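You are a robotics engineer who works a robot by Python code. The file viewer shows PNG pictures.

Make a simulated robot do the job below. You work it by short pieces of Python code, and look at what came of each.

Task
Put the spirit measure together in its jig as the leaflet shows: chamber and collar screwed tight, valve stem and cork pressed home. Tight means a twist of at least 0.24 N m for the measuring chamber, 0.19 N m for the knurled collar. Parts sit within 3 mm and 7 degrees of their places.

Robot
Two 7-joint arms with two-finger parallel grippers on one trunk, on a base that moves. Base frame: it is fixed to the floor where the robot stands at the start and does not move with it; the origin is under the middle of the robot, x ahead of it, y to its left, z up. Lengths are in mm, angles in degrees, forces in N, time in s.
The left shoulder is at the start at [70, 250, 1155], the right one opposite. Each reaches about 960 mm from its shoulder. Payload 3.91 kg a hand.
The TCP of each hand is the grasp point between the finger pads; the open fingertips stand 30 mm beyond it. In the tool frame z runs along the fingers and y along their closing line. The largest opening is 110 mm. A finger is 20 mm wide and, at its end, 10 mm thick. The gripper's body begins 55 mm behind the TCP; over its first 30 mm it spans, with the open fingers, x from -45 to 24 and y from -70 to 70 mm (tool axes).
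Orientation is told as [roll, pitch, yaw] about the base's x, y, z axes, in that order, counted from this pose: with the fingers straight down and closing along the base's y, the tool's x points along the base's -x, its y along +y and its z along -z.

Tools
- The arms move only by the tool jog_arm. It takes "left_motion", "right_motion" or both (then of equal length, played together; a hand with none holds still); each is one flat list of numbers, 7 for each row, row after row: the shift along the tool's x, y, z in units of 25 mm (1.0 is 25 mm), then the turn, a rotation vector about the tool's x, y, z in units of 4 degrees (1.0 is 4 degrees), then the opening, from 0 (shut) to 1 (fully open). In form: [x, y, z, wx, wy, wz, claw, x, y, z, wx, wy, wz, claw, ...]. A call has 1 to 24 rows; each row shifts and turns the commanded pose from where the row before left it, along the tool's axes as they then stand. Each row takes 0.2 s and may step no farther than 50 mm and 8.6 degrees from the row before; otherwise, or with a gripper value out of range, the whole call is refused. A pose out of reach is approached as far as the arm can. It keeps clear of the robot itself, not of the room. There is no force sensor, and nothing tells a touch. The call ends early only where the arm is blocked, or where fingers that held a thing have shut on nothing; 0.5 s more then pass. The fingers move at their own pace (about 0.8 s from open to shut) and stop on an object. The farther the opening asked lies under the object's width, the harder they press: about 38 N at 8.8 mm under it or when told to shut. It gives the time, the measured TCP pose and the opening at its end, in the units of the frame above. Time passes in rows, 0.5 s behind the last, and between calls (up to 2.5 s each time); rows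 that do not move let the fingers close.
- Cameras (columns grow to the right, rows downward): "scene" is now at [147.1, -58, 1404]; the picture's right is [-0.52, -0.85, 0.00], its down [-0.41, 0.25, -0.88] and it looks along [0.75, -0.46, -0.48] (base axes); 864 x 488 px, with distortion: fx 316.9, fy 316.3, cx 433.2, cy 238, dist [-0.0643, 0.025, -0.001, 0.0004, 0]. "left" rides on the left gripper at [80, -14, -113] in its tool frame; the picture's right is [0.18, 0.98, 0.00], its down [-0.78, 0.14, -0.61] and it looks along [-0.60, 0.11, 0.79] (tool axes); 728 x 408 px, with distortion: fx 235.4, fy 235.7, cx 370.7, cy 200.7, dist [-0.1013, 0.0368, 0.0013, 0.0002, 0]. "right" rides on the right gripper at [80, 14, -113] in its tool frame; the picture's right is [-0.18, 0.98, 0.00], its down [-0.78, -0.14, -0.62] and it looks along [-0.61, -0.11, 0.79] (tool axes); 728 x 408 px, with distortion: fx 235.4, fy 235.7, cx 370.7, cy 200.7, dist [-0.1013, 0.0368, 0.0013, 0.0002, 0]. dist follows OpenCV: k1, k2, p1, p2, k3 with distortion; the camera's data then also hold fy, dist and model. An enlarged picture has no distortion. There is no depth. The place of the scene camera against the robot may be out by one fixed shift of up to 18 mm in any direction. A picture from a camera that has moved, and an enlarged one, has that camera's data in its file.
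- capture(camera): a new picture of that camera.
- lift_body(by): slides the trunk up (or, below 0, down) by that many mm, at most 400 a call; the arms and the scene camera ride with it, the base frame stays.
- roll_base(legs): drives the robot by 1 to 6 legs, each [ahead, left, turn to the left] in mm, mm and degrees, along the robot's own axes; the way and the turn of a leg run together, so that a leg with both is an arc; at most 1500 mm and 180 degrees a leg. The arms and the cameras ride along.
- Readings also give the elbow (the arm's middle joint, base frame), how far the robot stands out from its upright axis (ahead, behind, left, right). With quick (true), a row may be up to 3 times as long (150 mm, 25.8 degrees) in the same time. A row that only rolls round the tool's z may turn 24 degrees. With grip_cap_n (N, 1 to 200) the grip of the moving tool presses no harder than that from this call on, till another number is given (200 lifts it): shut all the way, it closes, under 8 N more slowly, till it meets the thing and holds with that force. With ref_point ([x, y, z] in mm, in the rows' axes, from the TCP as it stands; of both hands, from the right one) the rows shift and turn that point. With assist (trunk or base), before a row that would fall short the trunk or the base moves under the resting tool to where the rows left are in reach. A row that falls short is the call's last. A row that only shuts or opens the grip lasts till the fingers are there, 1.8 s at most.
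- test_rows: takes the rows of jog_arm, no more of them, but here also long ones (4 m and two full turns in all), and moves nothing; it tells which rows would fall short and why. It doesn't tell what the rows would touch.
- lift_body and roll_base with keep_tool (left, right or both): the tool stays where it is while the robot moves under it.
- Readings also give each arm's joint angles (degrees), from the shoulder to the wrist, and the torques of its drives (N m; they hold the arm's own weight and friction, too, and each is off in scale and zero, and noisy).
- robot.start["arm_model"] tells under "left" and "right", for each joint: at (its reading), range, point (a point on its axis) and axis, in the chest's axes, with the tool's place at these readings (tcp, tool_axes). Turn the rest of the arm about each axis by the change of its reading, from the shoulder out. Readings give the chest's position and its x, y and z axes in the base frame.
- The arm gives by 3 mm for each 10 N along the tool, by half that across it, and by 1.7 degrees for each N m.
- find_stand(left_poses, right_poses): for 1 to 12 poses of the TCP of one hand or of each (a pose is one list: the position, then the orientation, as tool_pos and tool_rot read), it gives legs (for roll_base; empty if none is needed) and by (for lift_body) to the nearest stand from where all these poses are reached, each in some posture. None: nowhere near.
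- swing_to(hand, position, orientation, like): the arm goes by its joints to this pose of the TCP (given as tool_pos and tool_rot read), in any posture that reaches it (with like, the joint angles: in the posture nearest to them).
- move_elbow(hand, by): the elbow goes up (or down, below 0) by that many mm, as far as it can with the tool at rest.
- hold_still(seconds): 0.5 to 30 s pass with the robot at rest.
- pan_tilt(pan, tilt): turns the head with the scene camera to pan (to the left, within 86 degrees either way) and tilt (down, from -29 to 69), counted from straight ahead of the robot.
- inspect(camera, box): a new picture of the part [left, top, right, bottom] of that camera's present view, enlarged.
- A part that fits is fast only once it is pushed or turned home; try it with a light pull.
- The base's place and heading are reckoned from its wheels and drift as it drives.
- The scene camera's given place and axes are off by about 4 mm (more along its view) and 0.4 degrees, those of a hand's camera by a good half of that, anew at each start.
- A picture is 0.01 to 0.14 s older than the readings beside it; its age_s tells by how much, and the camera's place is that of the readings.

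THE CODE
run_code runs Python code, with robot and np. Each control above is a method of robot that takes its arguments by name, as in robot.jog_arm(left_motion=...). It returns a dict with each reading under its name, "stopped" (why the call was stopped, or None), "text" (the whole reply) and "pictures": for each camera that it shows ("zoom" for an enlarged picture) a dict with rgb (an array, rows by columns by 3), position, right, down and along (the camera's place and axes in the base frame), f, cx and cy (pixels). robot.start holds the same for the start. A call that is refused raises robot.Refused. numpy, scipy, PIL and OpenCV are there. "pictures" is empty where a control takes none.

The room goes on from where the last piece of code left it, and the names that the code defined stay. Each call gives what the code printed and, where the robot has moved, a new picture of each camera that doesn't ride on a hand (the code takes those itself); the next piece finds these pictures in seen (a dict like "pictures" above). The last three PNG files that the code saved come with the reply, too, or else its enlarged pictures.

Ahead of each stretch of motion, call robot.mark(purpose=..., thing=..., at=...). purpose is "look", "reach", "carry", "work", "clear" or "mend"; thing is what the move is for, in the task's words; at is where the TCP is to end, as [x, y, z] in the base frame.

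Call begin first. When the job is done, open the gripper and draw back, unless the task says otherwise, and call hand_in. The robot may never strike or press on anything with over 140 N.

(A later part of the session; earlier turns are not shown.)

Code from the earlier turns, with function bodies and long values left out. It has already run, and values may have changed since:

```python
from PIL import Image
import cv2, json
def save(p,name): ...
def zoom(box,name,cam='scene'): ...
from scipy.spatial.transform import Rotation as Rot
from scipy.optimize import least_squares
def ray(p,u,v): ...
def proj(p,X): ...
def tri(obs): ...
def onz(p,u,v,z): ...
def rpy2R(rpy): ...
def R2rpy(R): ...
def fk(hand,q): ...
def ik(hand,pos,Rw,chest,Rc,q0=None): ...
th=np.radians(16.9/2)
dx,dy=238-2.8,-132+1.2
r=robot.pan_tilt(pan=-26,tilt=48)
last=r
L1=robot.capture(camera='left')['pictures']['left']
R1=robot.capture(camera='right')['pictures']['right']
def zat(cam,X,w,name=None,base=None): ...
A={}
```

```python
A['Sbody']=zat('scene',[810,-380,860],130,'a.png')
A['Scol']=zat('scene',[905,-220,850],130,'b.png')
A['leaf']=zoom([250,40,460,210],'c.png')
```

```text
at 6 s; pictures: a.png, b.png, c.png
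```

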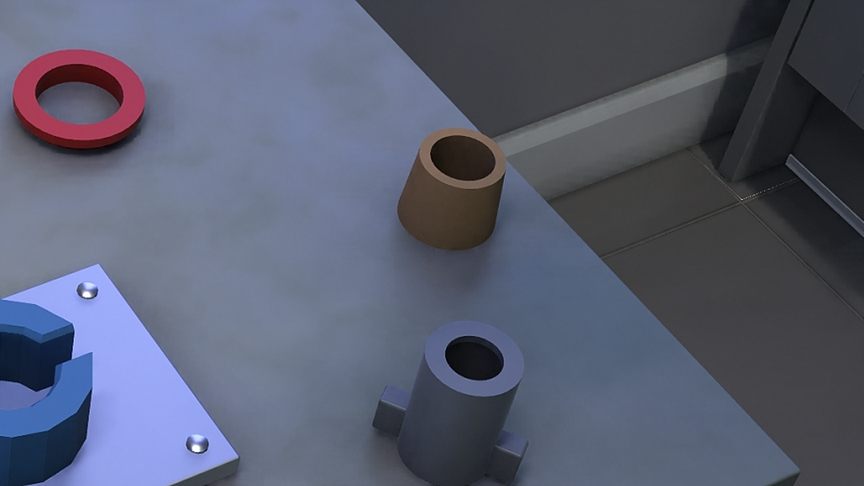

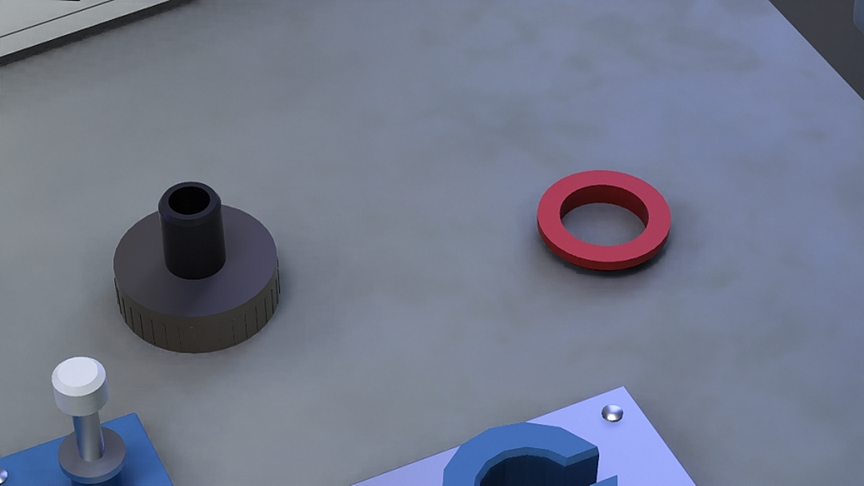

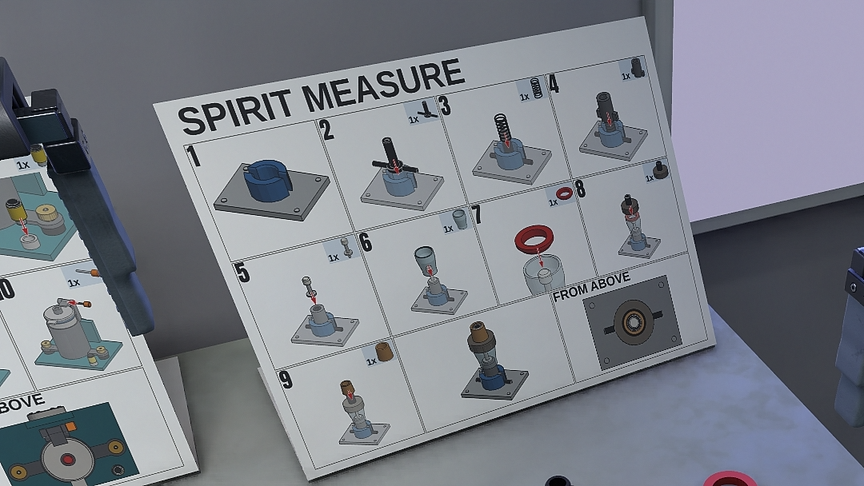

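```python
def mosaic(ps,name,cols=2,crop=None):
    ims=[p['rgb'] if isinstance(p,dict) else p for p in ps]
    if crop: ims=[i[:,crop[0]:crop[1]] for i in ims]
    h=max(i.shape[0] for i in ims);w=max(i.shape[1] for i in ims)
    rows=(len(ims)+cols-1)//cols
    M=np.zeros((rows*h,cols*w,3),np.uint8)
    for k,i in enumerate(ims): M[(k//cols)*h:(k//cols)*h+i.shape[0],(k%cols)*w:(k%cols)*w+i.shape[1]]=i
    Image.fromarray(M).save(name)
def zz(u,v,w=72):
    return robot.inspect(camera='scene',box=[u-w/2,v-w*0.28,u+w/2,v+w*0.28])['pictures']['zoom']
LF=[zz(380,88),zz(417,78),zz(312,146),zz(354,135),zz(392,126),zz(427,117),zz(327,183),zz(374,165)]
mosaic(LF[:4],'a.png',2,(150,714));mosaic(LF[4:],'b.png',2,(150,714))
```

```text
at 6 s; pictures: a.png, b.png
```

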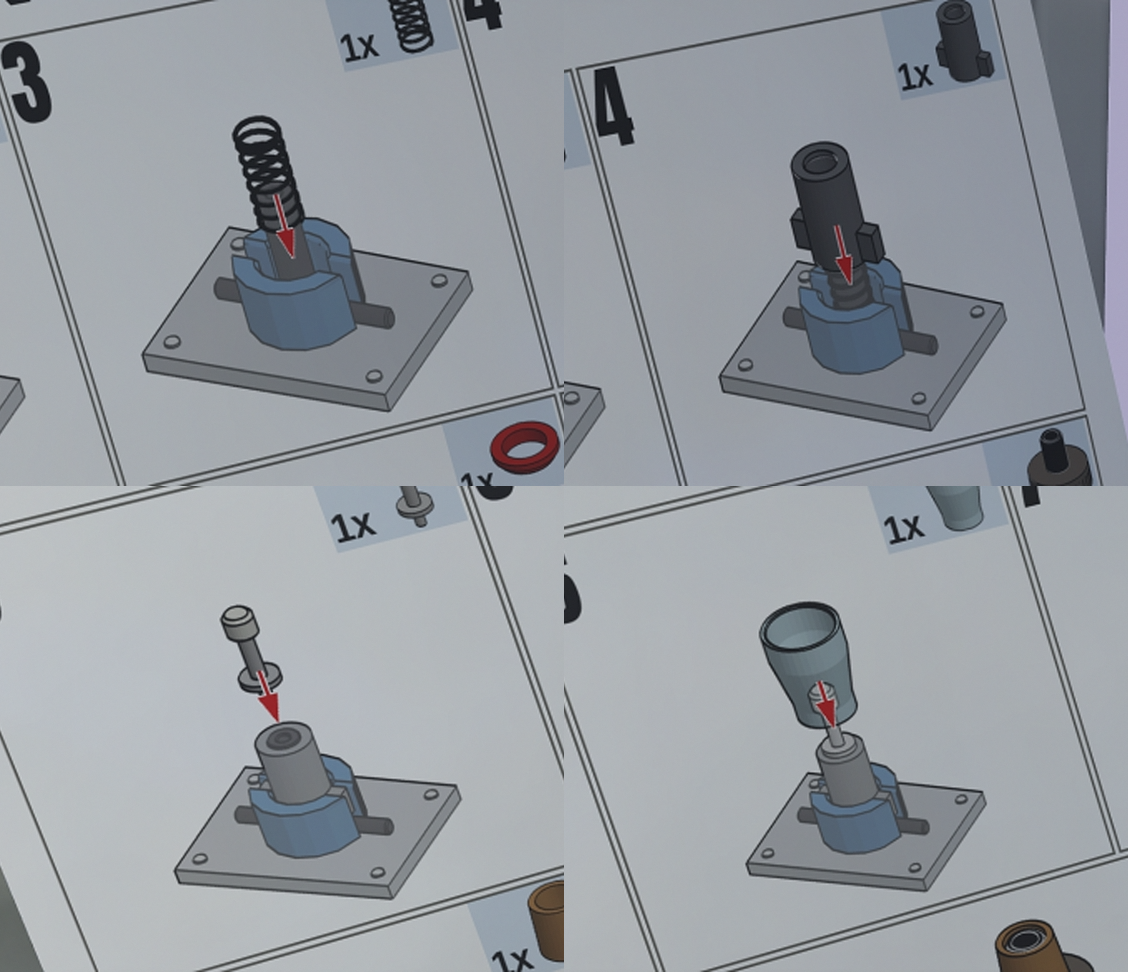

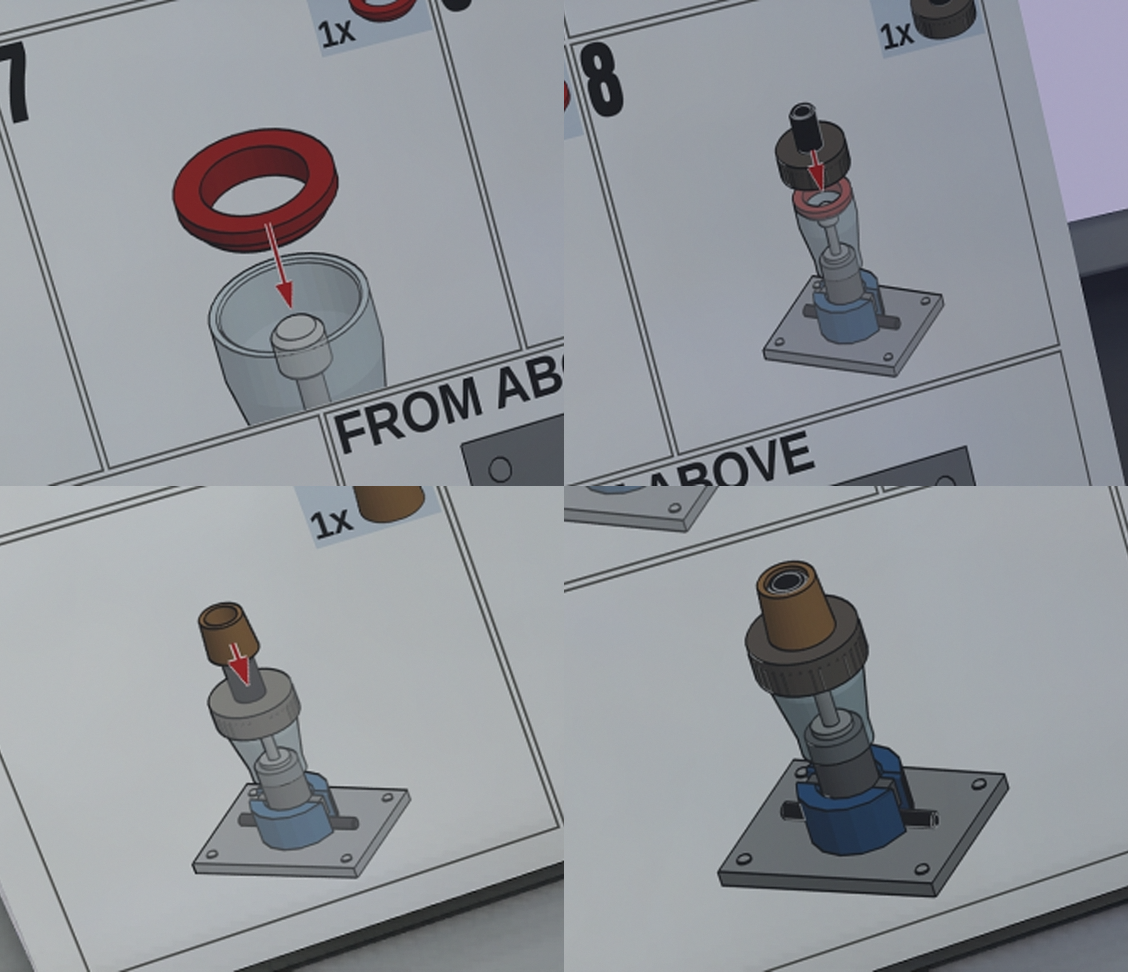

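```python
def pose(r,h): return np.array(r[h+'_tool_pos'],float),rpy2R(r[h+'_tool_rot'])
def t2w(r,h,X): 
    p,R=pose(r,h);return p+np.array(X,float)@R.T
for h,H in (('right','R'),('left','L')):
    A[H+'f-']=zat(h,t2w(last,h,[0,-57,15]),100);A[H+'f+']=zat(h,t2w(last,h,[0,57,15]),100)
    A['S'+H+'f-']=zat('scene',t2w(last,h,[0,-57,10]),100);A['S'+H+'f+']=zat('scene',t2w(last,h,[0,57,10]),100)
def draw(p,pts=None,lines=None,col=(255,255,0),img=None):
    im=(p['rgb'].copy() if img is None else img)
    if pts is not None:
        for u,v in proj(p,pts):
            if abs(u)<5000 and abs(v)<5000: cv2.circle(im,(int(round(u*16)),int(round(v*16))),24,col,-1,cv2.LINE_AA,4)
    for l in (lines or []):
        cv2.polylines(im,[np.round(proj(p,l)*16).astype(np.int32)],False,col,1,cv2.LINE_AA,4)
    return im
tips=[[x,y,30] for x in(-10,10) for y in(-65,-55,55,65)]
mosaic([draw(A[k],t2w(last,'right',tips)) for k in('Rf-','Rf+')]+[draw(A[k],t2w(last,'left',tips)) for k in('Lf-','Lf+')],'a.png')
mosaic([draw(A[k],t2w(last,'right',tips)) for k in('SRf-','SRf+')]+[draw(A[k],t2w(last,'left',tips)) for k in('SLf-','SLf+')],'b.png',2,(150,714))
stand0=last
```

```text
at 6 s; pictures: a.png, b.png
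```

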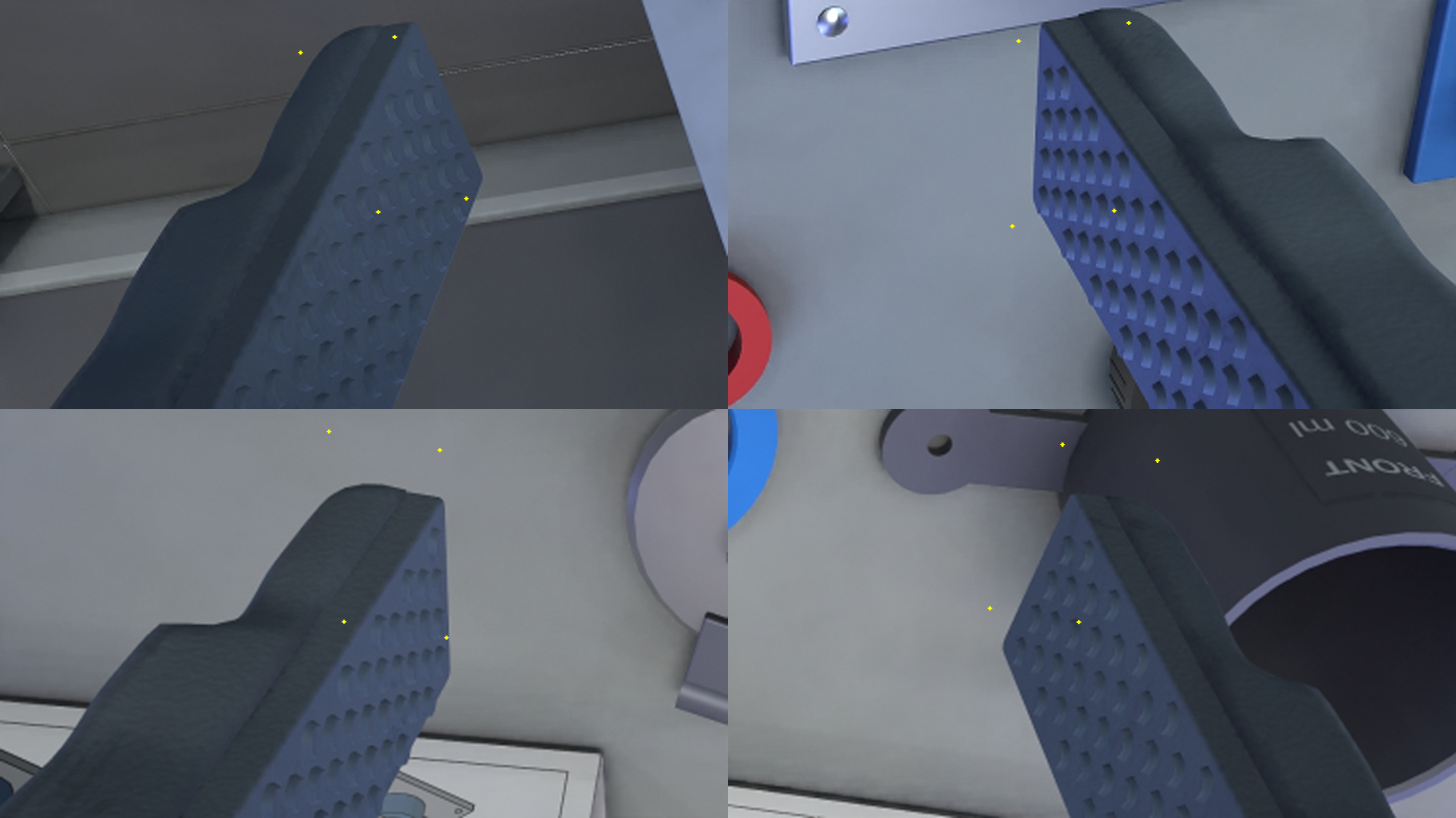

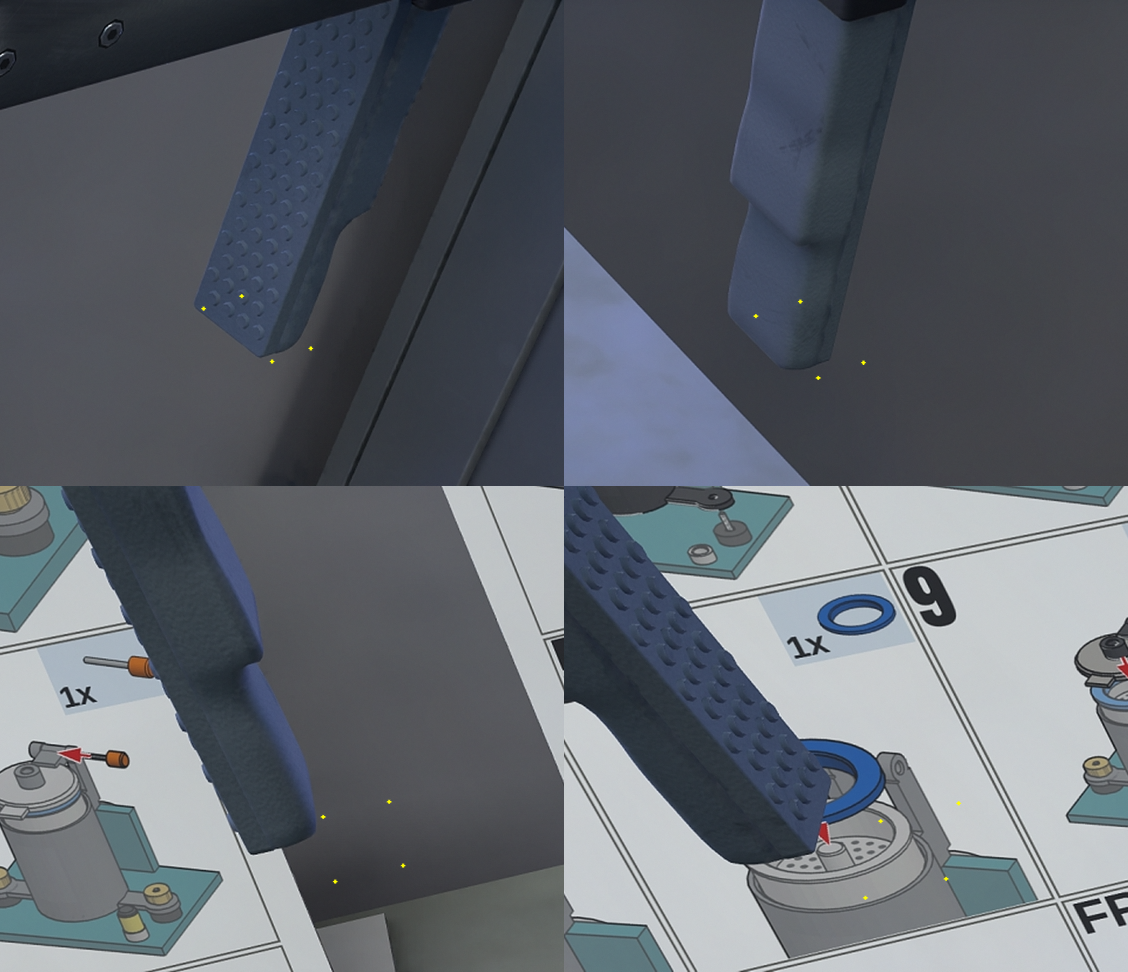

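```python
CAL={c:np.zeros(6) for c in('right','left','scene')}
def corr(p,c=None,extra=None):
    c=CAL[p['cam']] if c is None else c
    M=np.array([p['right'],p['down'],p['along']]).T
    U,_,Vt=np.linalg.svd(M);M=U@Vt
    q=dict(p);cc=c if extra is None else c+extra
    q['position']=np.array(p['position'])+M@cc[:3]
    M2=M@Rot.from_rotvec(np.radians(cc[3:])).as_matrix()
    q['right'],q['down'],q['along']=M2.T
    return q
OBS=[];FOBS=[]
def ob(name,**kw):
    for k,(u,v) in kw.items(): OBS.append((k,name,u,v))
ob('jNR',Rjig=(184,38),Sjig=(655.5,340),Rbody=(580,69),Sbody=(197,443.5))
ob('jFR',Rjig=(194,280),Sjig=(524.5,157),Rbody=(587.5,240),Sbody=(87.5,290.5),Scol=(612.5,412.5))
ob('jFL',Rjig=(533,222),Sjig=(194.5,278),Lst=(176,80),Rst=(67,233),Sst=(717.5,180))
ob('jNL',Sjig=(308.5,477),Rst=(92.5,39),Sst=(814,348))
ob('cFR',Rjig=(164,311),Sjig=(538,125));ob('cFL',Rjig=(561,245),Sjig=(147,267),Lst=(207,113))
ob('bN',Lst=(405.5,200.5),Rst=(286.5,258.5),Sst=(417,217));ob('bF',Lst=(413,282.5),Rst=(265,333),Sst=(383.5,141.5))
ob('pltop',Lst=(410,59),Rst=(505,139),Sst=(369,288));ob('sttop',Lst=(292,249),Rst=(278,368),Sst=(464,38))
ob('ws',Lst=(645,111),Rst=(642,66),Sst=(117,481))
ob('bodytop',Rbody=(379,41.5),Sbody=(474.5,358));ob('corktop',Rbody=(274,275.5),Sbody=(463,158))
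ob('coltop',Lst=(198,385),Scol=(189,200))
ob('jtR',Rjig=(294,159),Sjig=(530,230));ob('jtL',Rjig=(500,120),Sjig=(341,301))
for k,h,sx,sy,u,v in [('Rf-','right',1,-1,415,22),('Rf-','right',-1,-1,483,178),('Rf+','right',1,1,313,23),('Rf+','right',-1,1,305,204),
 ('Lf-','left',1,-1,444,89),('Lf-','left',-1,-1,451,263),('Lf+','left',1,1,346,85),('Lf+','left',-1,1,274,239),
 ('SRf-','right',-1,-1,344,305),('SRf-','right',1,-1,411,358),('SRf+','right',1,1,416,361),('SLf-','left',1,-1,400,368),('SLf+','left',1,1,400,367),('SLf+','left',-1,1,416,289)]:
    FOBS.append((k,h,stand0,sx,sy,u,v))
def bundle(verbose=True):
    global PT,FG,EX
    names=sorted({o[1] for o in OBS})
    X0=np.array([tri([(corr(A[k]),u,v) for k,n,u,v in OBS if n==m])[0] for m in names])
    cams=['right','left','scene']
    key=lambda p:(p['cam'],)+tuple(np.round(p['position'],1))
    views=sorted({key(A[o[0]]) for o in OBS})
    def unpack(x): return {c:x[6*i:6*i+6] for i,c in enumerate(cams)},x[18:21],x[21:21+3*len(names)].reshape(-1,3),{v:x[21+3*len(names)+6*i:][:6] for i,v in enumerate(views)}
    byk={}
    for k,n,u,v in OBS: byk.setdefault(k,[]).append((names.index(n),u,v))
    def f(x,show=False):
        C,g,X,E=unpack(x);res=[]
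        for k,l in byk.items():
            p=corr(A[k],C[A[k]['cam']],E[key(A[k])]);l=np.array(l)
            e=proj(p,X[l[:,0].astype(int)])-l[:,1:];res.append(e.ravel()/1.0)
            if show: print(k,np.round(e.ravel(),1))
        for k,h,r,sx,sy,u,v in FOBS:
            p=corr(A[k],C[A[k]['cam']])
            e=proj(p,t2w(r,h,[sx*(10+g[0]),sy*(r[h+'_finger_gap']/2+g[1]),30+g[2]]))[0]-[u,v];res.append(e/(2. if A[k]['cam']!='scene' else 3.))
            if show: print(k,e)
        for c in cams: res.append(C[c]/np.array([2.5]*3+[.25]*3 if c!='scene' else [10]*3+[.4]*3))
        res.append(g/np.array([1,.7,.7]))
        for v in views: res.append(E[v]/np.array([.3]*3+[.06]*3))
        return np.concatenate(res)
    x0=np.r_[np.concatenate([CAL[c] for c in cams]),np.zeros(3),X0.ravel(),np.zeros(6*len(views))]
    s=least_squares(f,x0,loss='soft_l1',f_scale=2.)
    C,FG,X,EX=unpack(s.x);CAL.update(C);PT=dict(zip(names,X))
    sd=np.sqrt(np.diag(np.linalg.inv(s.jac.T@s.jac)))
    if verbose: f(s.x,True)
    print('cost',s.cost,'g',FG)
    for i,c in enumerate(cams): print(c,C[c],sd[6*i:6*i+6])
    for i,n in enumerate(names): print(n,X[i],sd[21+3*i:24+3*i])
bundle()
```

```text
Rjig [ 0.1 -0.5  0.2 -0.5 -0.1 -0.8  0.1  0.3 -0.2 -0.1 -0.4 -0.7  0.3  0.6]
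Sjig [-0.4 -0.1 -0.3 -0.3 -0.1 -0.2  0.6  0.6  0.2  0.2 -0.2 -0.2 -0.5 -0.6  0.4  0.5]
Rbody [-0.3  0.3 -0.6  0.3  0.1  0.1  0.2  0.3]
Sbody [ 0.2 -0.1  0.1 -0.6  0.1  0.1  0.2  0.2]
Scol [-0.1  0.7  0.  -0. ]
Lst [-0.1  0.3  0.2 -0.3 -0.2  0.2  0.3 -0.9  0.3 -0.1 -0.2 -0.3 -0.   0.6  0.  -0. ]
Rst [-0.1  0.1  0.2  0.4  0.1  0.  -0.2  0.8 -0.  -0.1  0.   0.9  0.2 -0.2]
Sst [-0.1 -0.1 -0.4 -0.4  0.1  0.2 -0.2  0.   0.1 -0.3 -0.1  0.6  0.3  0.1]
Rf- [0.13 0.65]
Rf- [-0.11  0.18]
Rf+ [-0.18  0.54]
Rf+ [ 0.19 -1.97]
Lf- [ 0.49 -0.47]
Lf- [-0.93  3.37]
Lf+ [-0.52 -1.58]
Lf+ [ 0.61 -0.45]
SRf- [-0.23  0.53]
SRf- [-0.01  0.16]
SRf+ [1.03 0.03]
SLf- [-1.07 -0.93]
SLf+ [-0.55 -1.37]
SLf+ [1.05 1.59]
cost 14.243637760615353 g [-0.29  0.9   0.09]
right [-2.37  1.64 -2.24 -0.19  0.07  0.14] [0.53 0.7  0.8  0.2  0.16 0.08]
left [-0.87 -3.55 -1.05  0.23  0.02 -0.1 ] [0.5  0.68 0.8  0.19 0.15 0.09]
scene [ 8.86 -0.35 11.32  0.03 -0.06 -0.43] [1.5  1.84 0.71 0.22 0.14 0.08]
bF [823.36 -73.76 845.32] [1.17 0.64 1.8 ]
bN [790.86 -83.63 845.4 ] [1.08 0.61 1.74]
bodytop [ 743.83 -372.86  884.53] [0.84 0.59 1.57]
cFL [ 796.56 -166.11  846.28] [1.04 0.56 1.67]
cFR [ 830.88 -280.54  846.2 ] [1.15 0.58 1.79]
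coltop [ 901.82 -144.5   883.88] [1.39 0.64 1.85]
corktop [ 841.72 -407.06  866.64] [1.47 0.87 2.21]
jFL [ 790.24 -178.13  847.18] [1.02 0.54 1.64]
jFR [ 819.38 -273.99  846.86] [1.06 0.55 1.69]
jNL [ 723.16 -198.44  847.24] [0.91 0.55 1.5 ]
jNR [ 752.29 -294.27  846.74] [0.9  0.54 1.52]
jtL [ 757.83 -211.91  871.73] [0.87 0.54 1.44]
jtR [ 773.3  -263.48  872.27] [0.89 0.53 1.48]
pltop [730.35 -75.24 893.44] [0.87 0.56 1.45]
sttop [ 815.41 -105.45  898.09] [0.97 0.56 1.49]
ws [709.38   2.63 845.36] [1.03 0.7  1.82]
at 6 s; pictures: none, as the robot has not moved
```

```python
def circ(c,r,z=None,n=72):
    t=np.linspace(0,2*np.pi,n+1);return np.c_[c[0]+r*np.cos(t),c[1]+r*np.sin(t),np.full(n+1,c[2] if z is None else z)]
def rad(k,c,z,uvs): return [round(float(np.linalg.norm(onz(corr(A[k]),u,v,z)[:2]-np.array(c)[:2])),2) for u,v in uvs]
def zof(k,c,r,u,v):
    """height at which the ray first meets the cylinder of radius r round c"""
    o,d=ray(corr(A[k]),u,v);w=o[:2]-np.array(c)[:2];a=d[:2]@d[:2];b=w@d[:2];cc=w@w-r*r
    t=(-b-np.sqrt(max(b*b-a*cc,0)))/a;return round(float(o[2]+t*d[2]),2)
JC=np.mean([PT[k] for k in('jFL','jFR','jNL','jNR')],0);print('JC',JC)
print('plate bottom',zof('Sjig',PT['cFL'],0,148,285))
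print('jig inner r at floor',rad('Sjig',JC,846.2,[(420,264),(385,276),(455,270)]),rad('Rjig',JC,846.2,[(362,187),(390,178),(410,157)]))
print('chamfer top r',rad('Rjig',JC,872,[(385,223),(418,212),(395,100)]))
print('slot',[onz(corr(A['Rjig']),u,v,846.2) for u,v in[(271,133),(272,167),(312,159),(417,141),(461,132)]])
print('slot top',[onz(corr(A['Rjig']),u,v,872) for u,v in[(294,159),(293,204),(500,120),(495,167)]])
pl=PT['pltop']
print('plunger r',rad('Sst',pl,pl[2],[(340,290),(398,286)]),'hole',rad('Sst',pl,pl[2],[(357,289),(382,287)]))
print('hub',rad('Sst',pl,846.2,[(344,385),(444,378),(397,421)]),rad('Lst',pl,846.2,[(445,18),(458,103)]))
e=[tri([(corr(A['Sst']),*a),(corr(A['Rst']),*b),(corr(A['Lst']),*c)]) for a,b,c in[((266,466),(537,49),(556,55)),((519,314),(270,147),(354,67))]];print(e)
d=e[0][0]-e[1][0];print('bar yaw',np.degrees(np.arctan2(d[1],d[0]))-90,np.linalg.norm(d),(e[0][0]+e[1][0])/2)
sp=tri([(corr(A['Sst']),293,128),(corr(A['Rst']),413,327),(corr(A['Lst']),442,271)]);print('spring top',sp)
print('spring bottom',tri([(corr(A['Sst']),313,206),(corr(A['Rst']),347,288),(corr(A['Lst']),470,255)]))
print('spring r',rad('Sst',sp[0],sp[0][2],[(257,133),(328,124)]))
st=PT['sttop'];print('stem head r',rad('Sst',st,st[2]-2,[(438,44),(493,41)]),'head bottom',zof('Sst',st,8,467,81),'disc top',zof('Sst',st,4,478,126))
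print('disc r',rad('Sst',st,857,[(446,120),(511,116)]),'disc bottom',zof('Sst',st,10,480,149),'holder bottom',zof('Sst',st,7.7,485,169))
bd=PT['bodytop'];print('body r',rad('Sbody',bd,bd[2],[(425,355),(524,361)]),rad('Sbody',bd,bd[2],[(445,356),(504,360)]))
ck=PT['corktop'];print('cork r',rad('Sbody',ck,ck[2],[(419,156),(507,161),(430,157),(496,160)]),rad('Sbody',ck,838.2,[(398,211),(496,217),(450,249)]))
co=PT['coltop'];print('collar spout r',rad('Scol',co,co[2]-3,[(158,207),(222,204)]),'disc top',zof('Scol',co,10,195,278),rad('Scol',co,858,[(114,262),(278,256),(197,315)]),zof('Scol',co,27,198,352))
A['Rseal']=zat('right',[915,-290,845],100,'a.png');A['Rbody2']=zat('right',[744,-373,860],100,'b.png');A['Sbody2']=zat('scene',[744,-373,860],70,'c.png')
```

```text
JC [ 771.27 -236.21  847.01]
plate bottom 838.48
jig inner r at floor [15.6, 14.93, 16.4] [15.38, 16.08, 15.79]
chamfer top r [16.5, 16.63, 16.59]
slot [array([ 774.11, -263.21,  846.2 ]), array([ 783.41, -260.1 ,  846.2 ]), array([ 779.88, -249.25,  846.2 ]), array([ 771.57, -220.84,  846.2 ]), array([ 767.75, -209.23,  846.2 ])]
slot top [array([ 773.28, -263.32,  872.  ]), array([ 785.13, -259.89,  872.  ]), array([ 757.37, -212.33,  872.  ]), array([ 769.26, -208.67,  872.  ])]
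plunger r [7.93, 7.9] hole [3.29, 3.53]
hub [14.42, 14.6, 13.45] [13.76, 14.3]
[(array([708.73, -38.14, 844.06]), [0.36, 0.33, 0.33]), (array([ 751.45, -113.05,  842.94]), [0.32, 0.63, 0.78])]
bar yaw 29.69476084291867 86.24132193158302 [730.09 -75.59 843.5 ]
spring top (array([799.42, -52.02, 884.19]), [0.27, 0.77, 0.63])
spring bottom (array([799.56, -51.87, 845.94]), [0.3, 0.23, 0.1])
spring r [10.41, 10.56]
stem head r [8.01, 8.58] head bottom 887.8 disc top 861.69
disc r [11.05, 10.57] disc bottom 857.56 holder bottom 844.65
body r [14.64, 14.62] [8.71, 8.71]
cork r [14.76, 14.68, 11.1, 11.03] [16.53, 17.32, 15.73]
collar spout r [10.54, 10.9] disc top 857.07 [27.6, 28.6, 28.48] 838.32
at 6 s; pictures: a.png, b.png, c.png
```

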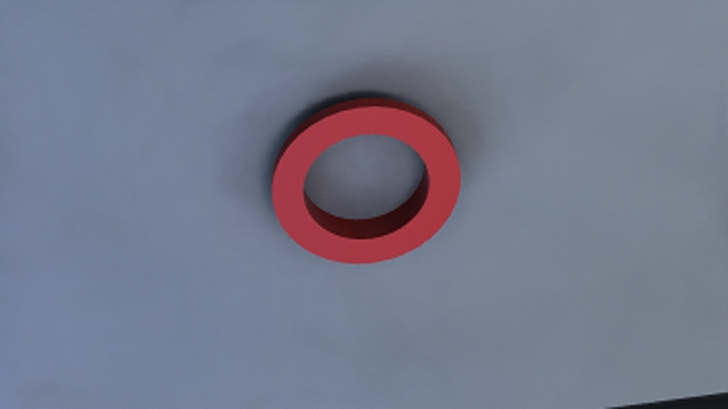

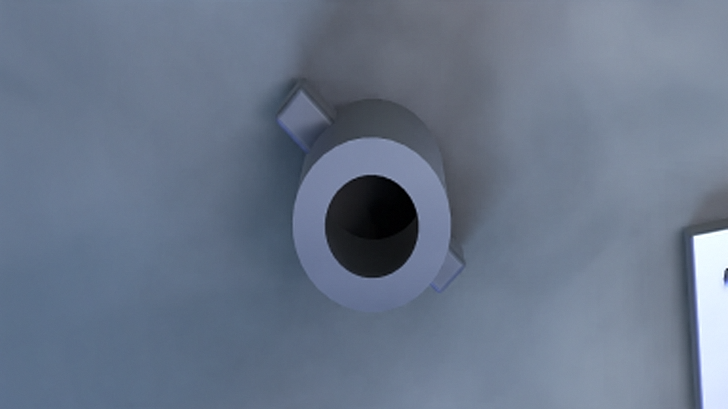

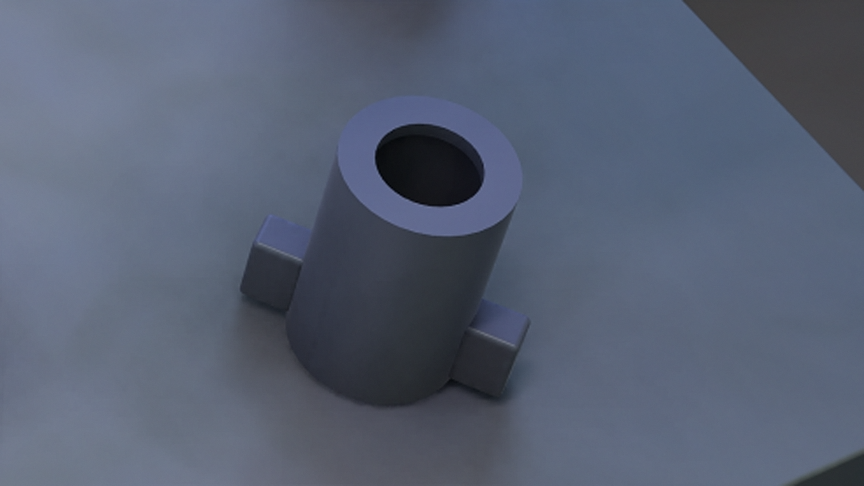

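```python
from scipy.spatial.transform import Slerp
def smooth_path(P,blend=30.):
    """polyline with rounded corners, finely sampled"""
    P=[np.array(p,float) for p in P];out=[P[0]]
    bl=blend if hasattr(blend,'__len__') else [blend]*(len(P)-2)
    for i in range(1,len(P)-1):
        a,b,c=P[i-1],P[i],P[i+1];la,lc=np.linalg.norm(a-b),np.linalg.norm(c-b)
        da=min(bl[i-1],la*(1 if i==1 else .5));dc=min(bl[i-1],lc*(1 if i==len(P)-2 else .5))
        s=b+(a-b)/max(la,1e-9)*da;e=b+(c-b)/max(lc,1e-9)*dc
        out+=[(1-t)**2*s+2*t*(1-t)*b+t*t*e for t in np.linspace(0,1,15)]
    out.append(P[-1]);out=np.array(out)
    s=np.r_[0,np.cumsum(np.linalg.norm(np.diff(out,axis=0),axis=1))]
    return out,s
def ease(n,ramp=0.3):
    t=(np.arange(n)+.5)/n;v=np.sin(np.pi/2*np.clip(np.minimum(t,1-t)/ramp,0,1));return np.cumsum(v)/v.sum()
def plan(p0,rpy0,way,rpy1,g0,g1,n=None,blend=30.,vmax=40.,wmax=8.,turn=(0,1),gwin=(0,0.8)):
    pts,s=smooth_path([p0]+list(way),blend);rpy0=np.array(rpy0,float);rpy1=np.array(rpy1,float)
    for N in ([n] if n else range(2,200)):
        f=ease(N);Pp=np.array([np.interp(f*s[-1],s,pts[:,k]) for k in range(3)]).T
        ft=np.clip((f-turn[0])/(turn[1]-turn[0]),0,1);E=rpy0+np.outer(ft,rpy1-rpy0)
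        if n or (np.linalg.norm(np.diff(np.vstack([p0,Pp]),axis=0),axis=1).max()<=vmax and np.linalg.norm(np.diff(np.vstack([rpy0,E]),axis=0),axis=1).max()<=wmax): break
    G=g0+(g1-g0)*np.clip((f-gwin[0])/(gwin[1]-gwin[0]),0,1)
    rows=[];p=np.array(p0,float);R=rpy2R(rpy0)
    for q,e,g in zip(Pp,E,G):
        R2=rpy2R(e);rows.append(np.r_[R.T@(q-p)/25,Rot.from_matrix(R.T@R2).as_rotvec(degrees=True)/4,np.clip(g/110,0,1)]);p,R=q,R2
    return np.array(rows)
GR={'left':110.,'right':110.};YAW={'left':17.,'right':17.}
def cur(h):
    e=np.array(last[h+'_tool_rot'],float);e[2]+=360*round((YAW[h]-e[2])/360)
    return np.array(last[h+'_tool_pos'],float),e
def mk(h,way,yaw=None,g=None,rp=(0,0),**kw):
    p,e=cur(h);return plan(p,e,way,[rp[0],rp[1],YAW[h] if yaw is None else yaw],GR[h],GR[h] if g is None else g,**kw)
def show(r,hs):
    for h in hs: print(h,'t',r['clock'],r[h+'_tool_pos'],r[h+'_tool_rot'],'gap',r[h+'_finger_gap'],'q',r[h+'_joint angles'],'tau',r[h+'_joint torques'],'stopped:',r['stopped'],'chest',r['chest position'])
def run(quiet=False,cap=None,**rows):
    global last
    N=len(next(iter(rows.values())))
    for i in range(0,N,24):
        kw={h+'_motion':[float(x) for x in np.array(R)[i:i+24].ravel()] for h,R in rows.items()}
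        if cap: kw['grip_cap_n']=cap
        last=robot.jog_arm(**kw)
        for h,R in rows.items():
            R=np.array(R)[i:i+24];GR[h]=R[-1,6]*110;YAW[h]-=R[:,5].sum()*4
        if last['stopped']: print('STOPPED',last['stopped']);break
    if not quiet: show(last,rows)
    return last
rl=mk('left',[[510,720,1050]],yaw=85,g=85,n=22)
rr=mk('right',[[738,-130,990],[730.2,-75.4,945]],yaw=29.7,g=45,n=22,blend=60)
print(robot.test_rows(left_motion=rl.ravel().tolist(),right_motion=rr.ravel().tolist())['text'])
print(np.linalg.norm(rl[:,:3],axis=1).max()*25)
```

```text
every row is in reach
39.37569755547648
at 6 s; pictures: scene
```

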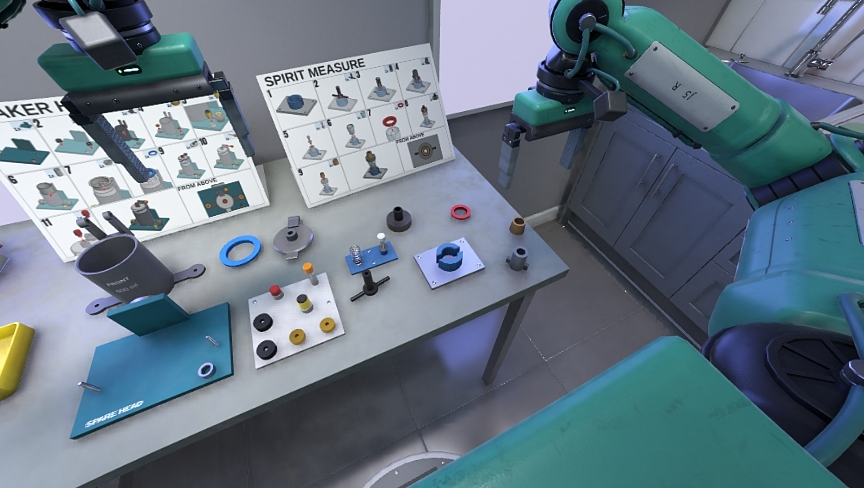

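```python
A['Lch0']=zat('left',[520,765,870],120,'a.png')
zat('left',[620,700,900],260,'b.png');
```

```text
at 6 s; pictures: a.png, b.png
```

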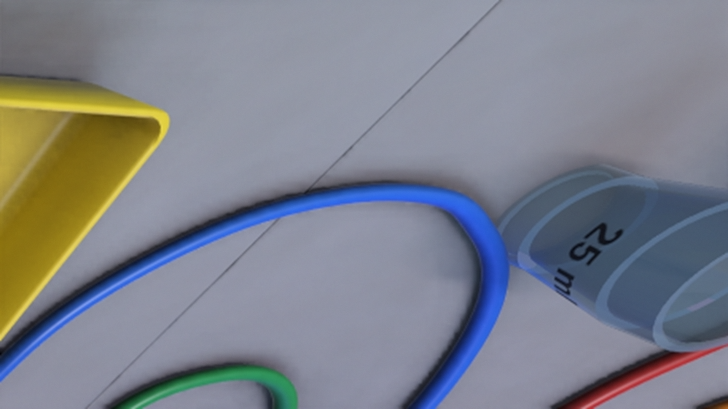

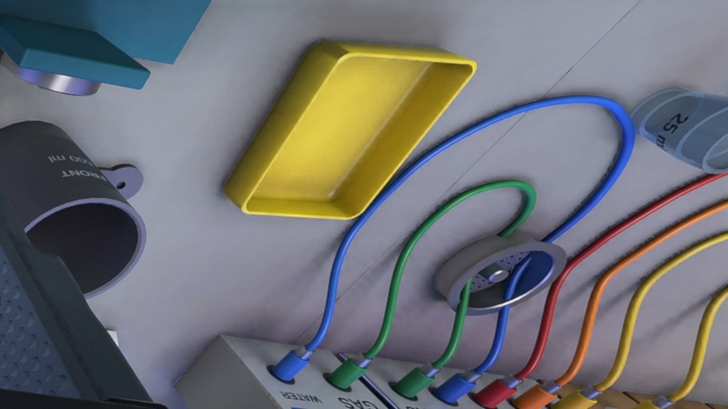

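```python
robot.mark(purpose='reach',thing='plunger (right hand); measuring chamber (left hand)',at=[730.2,-75.4,945])
run(left=rl,right=rr)
A['R2pl']=zat('right',[730,-75,865],200,'a.png')
A['R2st']=zat('right',[800,-80,860],200)
A['R2jig']=zat('right',[771,-236,850],160)
A['R2ws']=zat('right',PT['ws'],120)
mosaic([A['R2st'],A['R2jig'],A['R2ws']],'b.png')
L2=robot.capture(camera='left')['pictures']['left'];L2['cam']='left';save(L2,'c.png')
```

```text
left t 11.8 [509.2, 720.1, 1049.8] [-0.3, 0.0, 85.0] gap 87.1 q [99.3, 80.6, -87.3, 69.4, -92.6, 101.2, -123.2] tau [13.85, -4.62, 8.69, 0.29, 0.28, 0.03, 0.02] stopped: None chest [236.6, -128.8, 1154.3]
right t 11.8 [730.9, -73.9, 946.6] [0.0, -0.1, 29.5] gap 46.0 q [78.8, 32.9, -79.8, 115.2, -97.1, 97.5, -111.6] tau [21.25, 1.43, 7.42, 2.07, 0.23, 0.06, 0.04] stopped: None chest [236.6, -128.8, 1154.3]
at 12 s; pictures: scene, a.png, b.png, c.png
```

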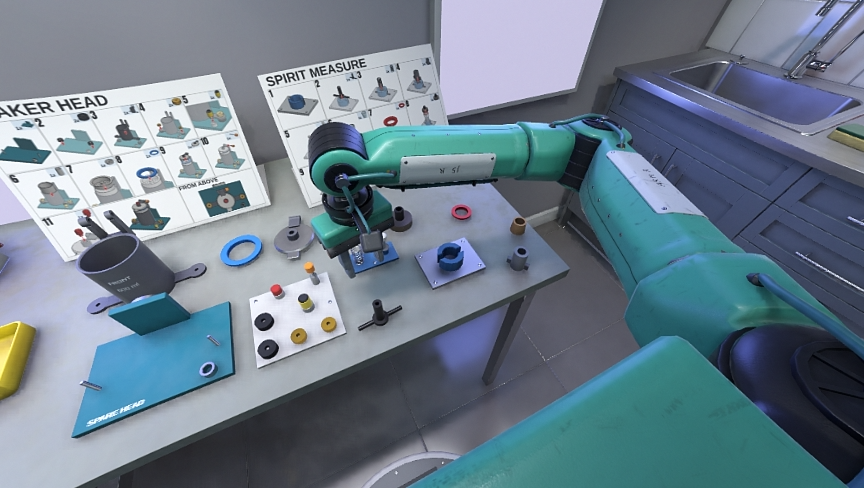

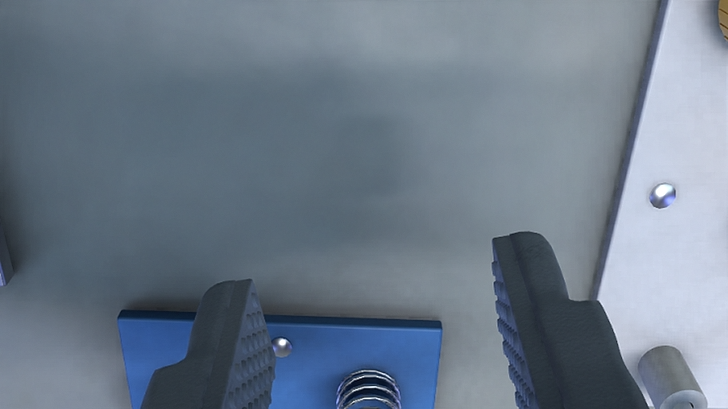

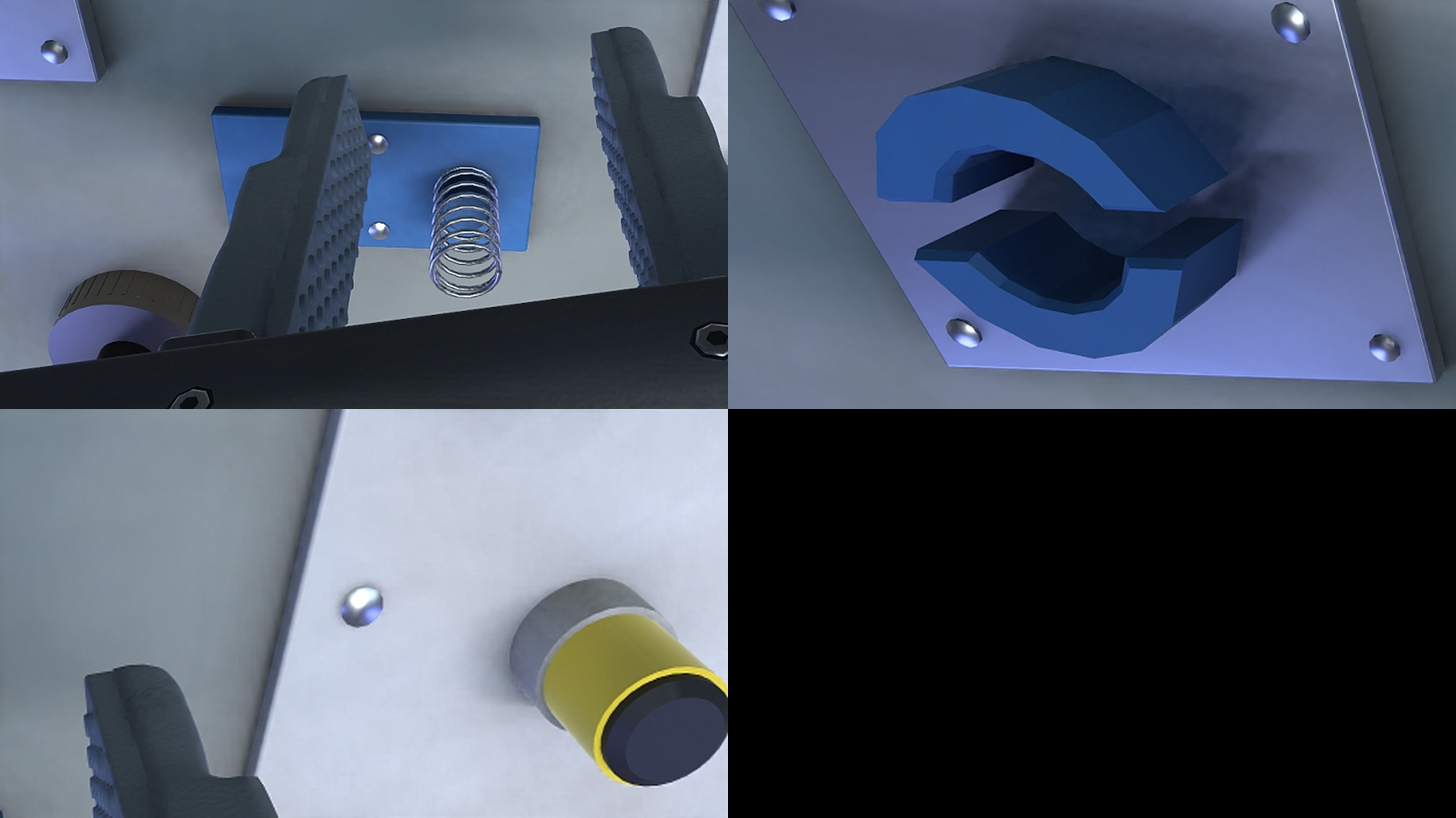

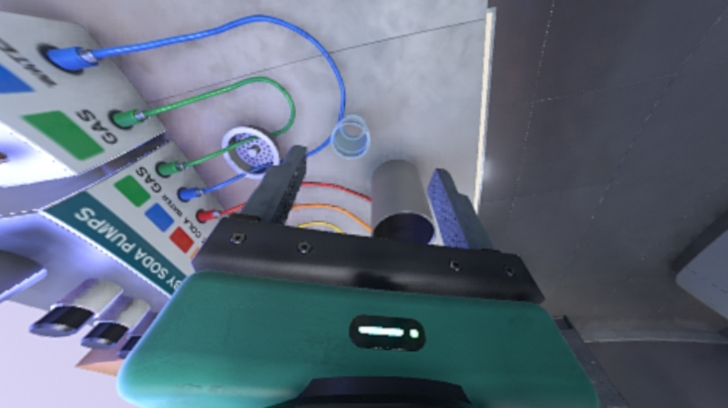

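```python
S=seen['scene'];S['cam']='scene'
g=onz(corr(S),380,318,846);print(g)
A['R2pl2']=zat('right',g+[0,0,20],170,'a.png')
A['S2pl']=zat('scene',g+[20,-10,20],150,'b.png')
R2=robot.capture(camera='right')['pictures']['right'];save(R2,'c.png')
hover1=last
```

```text
[662.24 -88.45 846.  ]
at 12 s; pictures: a.png, b.png, c.png
```

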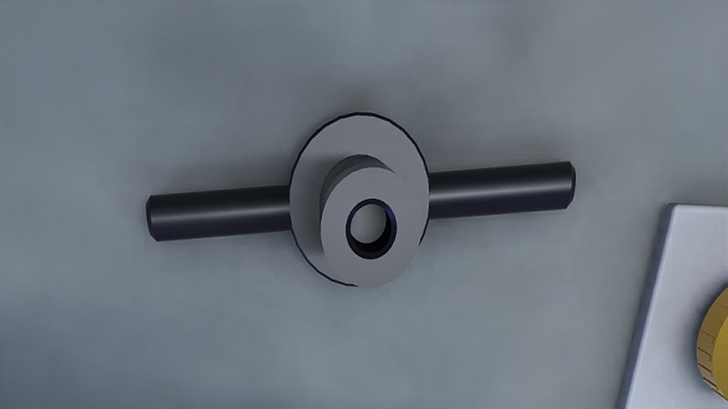

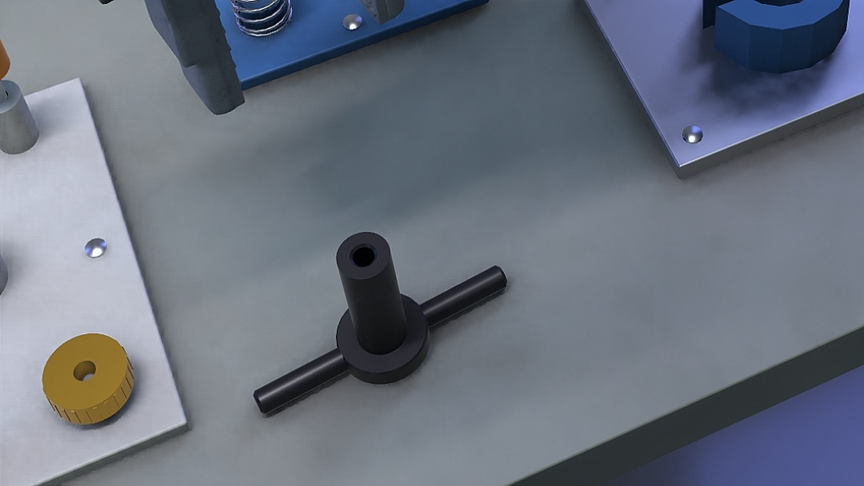

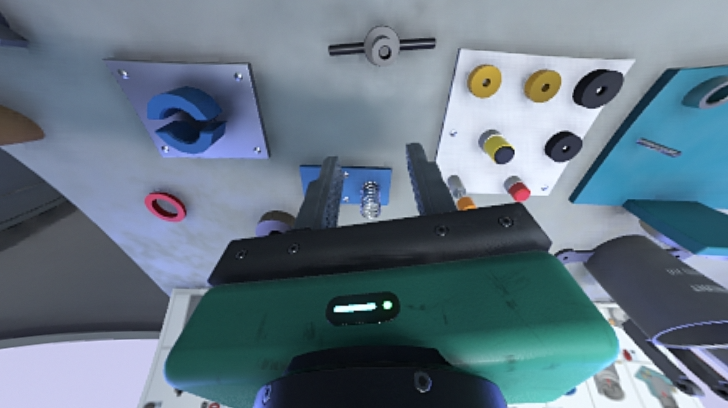

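```python
ob('ws',R2pl=(663,196),R2ws=(362,197),S2pl=(95.5,248))
ob('bN',R2pl=(281,347),R2st=(377,143.5),S2pl=(352.5,22));ob('bF',R2st=(379,230.5))
ob('jFL',R2st=(54,51.5),R2jig=(656.5,347.5));ob('jNL',R2jig=(562.5,22),S2pl=(692.5,134));ob('jFR',R2jig=(236,333))
ob('cFR',R2jig=(220,366));ob('cFL',R2jig=(706,382));ob('jtR',R2jig=(148,197));ob('jtL',R2jig=(429,208))
ob('pltop2',R2pl2=(371.5,228.5),S2pl=(363,256))
bundle()
e=[onz(corr(A['R2pl2']),u,v,843) for u,v in[(575,185),(147,218)]];d=e[0]-e[1];print(e,'bar yaw',np.degrees(np.arctan2(d[1],d[0]))-90)
e=[onz(corr(A['S2pl']),u,v,843) for u,v in[(260,402),(503,277)]];d=e[0]-e[1];print(e,'bar yaw',np.degrees(np.arctan2(d[1],d[0]))-90)
JC=np.mean([PT[k] for k in('jFL','jFR','jNL','jNR')],0);print('JC',JC)
```

```text
Rjig [ 0.  -0.5  0.2 -0.3 -0.  -0.9 -0.1  1.1 -0.2 -0.2 -0.2 -1.   0.6  0.1]
Sjig [-0.4 -0.2 -0.4 -0.2 -0.2  0.1  0.4  0.9 -0.7  0.3  0.2 -0.2 -0.1 -0.7  2.  -0.6]
Rbody [-0.4  0.3 -0.7  0.4  0.1  0.1  0.3  0.3]
Sbody [ 0.2 -0.1 -0.  -0.5  0.1  0.1  0.3  0.2]
Scol [-0.2  0.8  0.  -0. ]
Lst [ 0.1  0.5  0.  -0.4 -0.2  0.3  0.2 -0.9  0.2 -0.2 -0.2 -0.3  0.1  0.5  0.  -0. ]
Rst [-0.1 -0.   0.2  0.2  0.2  0.1 -0.2  0.9 -0.1 -0.1  0.   1.   0.3 -0.2]
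Sst [-0.2  0.1 -0.5 -0.2  0.1  0.1  0.1 -0.1 -0.1 -0.2 -0.1  0.6 -0.1  0.1]
R2pl [-0.4 -0.6 -0.2 -0.4]
R2ws [-0.   0.1]
S2pl [-0.  -0.3 -0.2  0.  -0.   0.1  0.3 -0. ]
R2st [ 0.   0.3  0.5 -0.  -0.3  0.5]
R2jig [-0.2  0.  -0.4  0.4 -0.2 -0.2 -0.3 -0.8  0.3  0.3  0.2  0.2  0.8 -0.2]
R2pl2 [0.2 0. ]
Rf- [-0.12  0.49]
Rf- [-0.52  0.17]
Rf+ [-0.02  0.7 ]
Rf+ [ 0.26 -1.82]
Lf- [ 0.64 -0.47]
Lf- [-0.88  3.41]
Lf+ [-0.69 -1.58]
Lf+ [ 0.63 -0.33]
SRf- [0.08 0.59]
SRf- [0.14 0.35]
SRf+ [0.1  0.36]
SLf- [-2.65 -0.65]
SLf+ [-0.25 -1.25]
SLf+ [1.49 1.72]
cost 20.095843506186455 g [-0.3   0.88  0.1 ]
right [-2.54  1.82 -2.08 -0.12  0.13  0.13] [0.34 0.61 0.78 0.16 0.1  0.06]
left [-0.85 -3.2  -0.95  0.36  0.01 -0.09] [0.41 0.59 0.8  0.15 0.12 0.08]
scene [10.   -1.07 11.3  -0.05 -0.16 -0.47] [1.28 1.41 0.66 0.16 0.12 0.06]
bF [822.47 -73.97 845.97] [0.73 0.43 1.2 ]
bN [790.05 -83.79 846.03] [0.67 0.39 1.16]
bodytop [ 743.4  -372.69  885.16] [0.68 0.44 1.24]
cFL [ 795.72 -166.24  846.96] [0.64 0.38 1.11]
cFR [ 830.66 -280.28  846.22] [0.71 0.42 1.12]
coltop [ 900.78 -144.44  884.51] [1.03 0.51 1.4 ]
corktop [ 841.12 -406.66  867.16] [1.12 0.61 1.59]
jFL [ 789.47 -178.16  847.73] [0.62 0.36 1.08]
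jFR [ 818.8  -273.85  847.29] [0.67 0.39 1.1 ]
jNL [ 722.52 -198.52  847.85] [0.57 0.35 1.06]
jNR [ 751.73 -294.2   847.4 ] [0.63 0.38 1.11]
jtL [ 756.94 -212.33  873.08] [0.56 0.36 1.02]
jtR [ 772.54 -263.52  873.13] [0.58 0.37 1.03]
pltop [729.72 -75.46 893.99] [0.56 0.39 1.05]
pltop2 [663.69 -89.55 894.05] [0.47 0.35 1.23]
sttop [ 814.69 -105.57  898.57] [0.63 0.4  1.09]
ws [708.61   2.41 846.04] [0.59 0.45 1.17]
[array([646.46, -49.15, 843.  ]), array([ 680.41, -129.72,  843.  ])] bar yaw 22.84739135446283
[array([647.3 , -50.59, 843.  ]), array([ 679.61, -128.91,  843.  ])] bar yaw 22.412610842318557
JC [ 770.63 -236.18  847.57]
at 12 s; pictures: none, as the robot has not moved
```

```python
pl=PT['pltop2'];T=[pl[0],pl[1],900.5]
robot.mark(purpose='reach',thing='plunger',at=T)
run(right=mk('right',[[pl[0]+3,pl[1]+1,935],T],yaw=22.7,g=36,vmax=16,blend=30))
z=zat('right',[pl[0],pl[1],870],200);A['R3pl']=z
s=zat('scene',[pl[0],pl[1],875],110)
def axis_line(h,z0=-20,z1=90): return t2w(last,h,[[0,0,z0],[0,0,z1]])
Image.fromarray(draw(corr(z),lines=[circ(pl,8),circ(pl,14,846.9),axis_line('right')])).save('a.png')
Image.fromarray(draw(corr(s),lines=[circ(pl,8),circ(pl,14,846.9),axis_line('right')])).save('b.png')
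```

```text
right t 13.7 [661.5, -89.8, 900.0] [-0.3, 0.3, 23.1] gap 35.9 q [73.6, 33.5, -83.4, 125.0, -102.6, 96.0, -96.0] tau [19.63, 0.76, 6.91, 2.79, 0.14, -0.04, 0.06] stopped: None chest [236.5, -128.8, 1154.3]
at 14 s; pictures: scene, a.png, b.png
```

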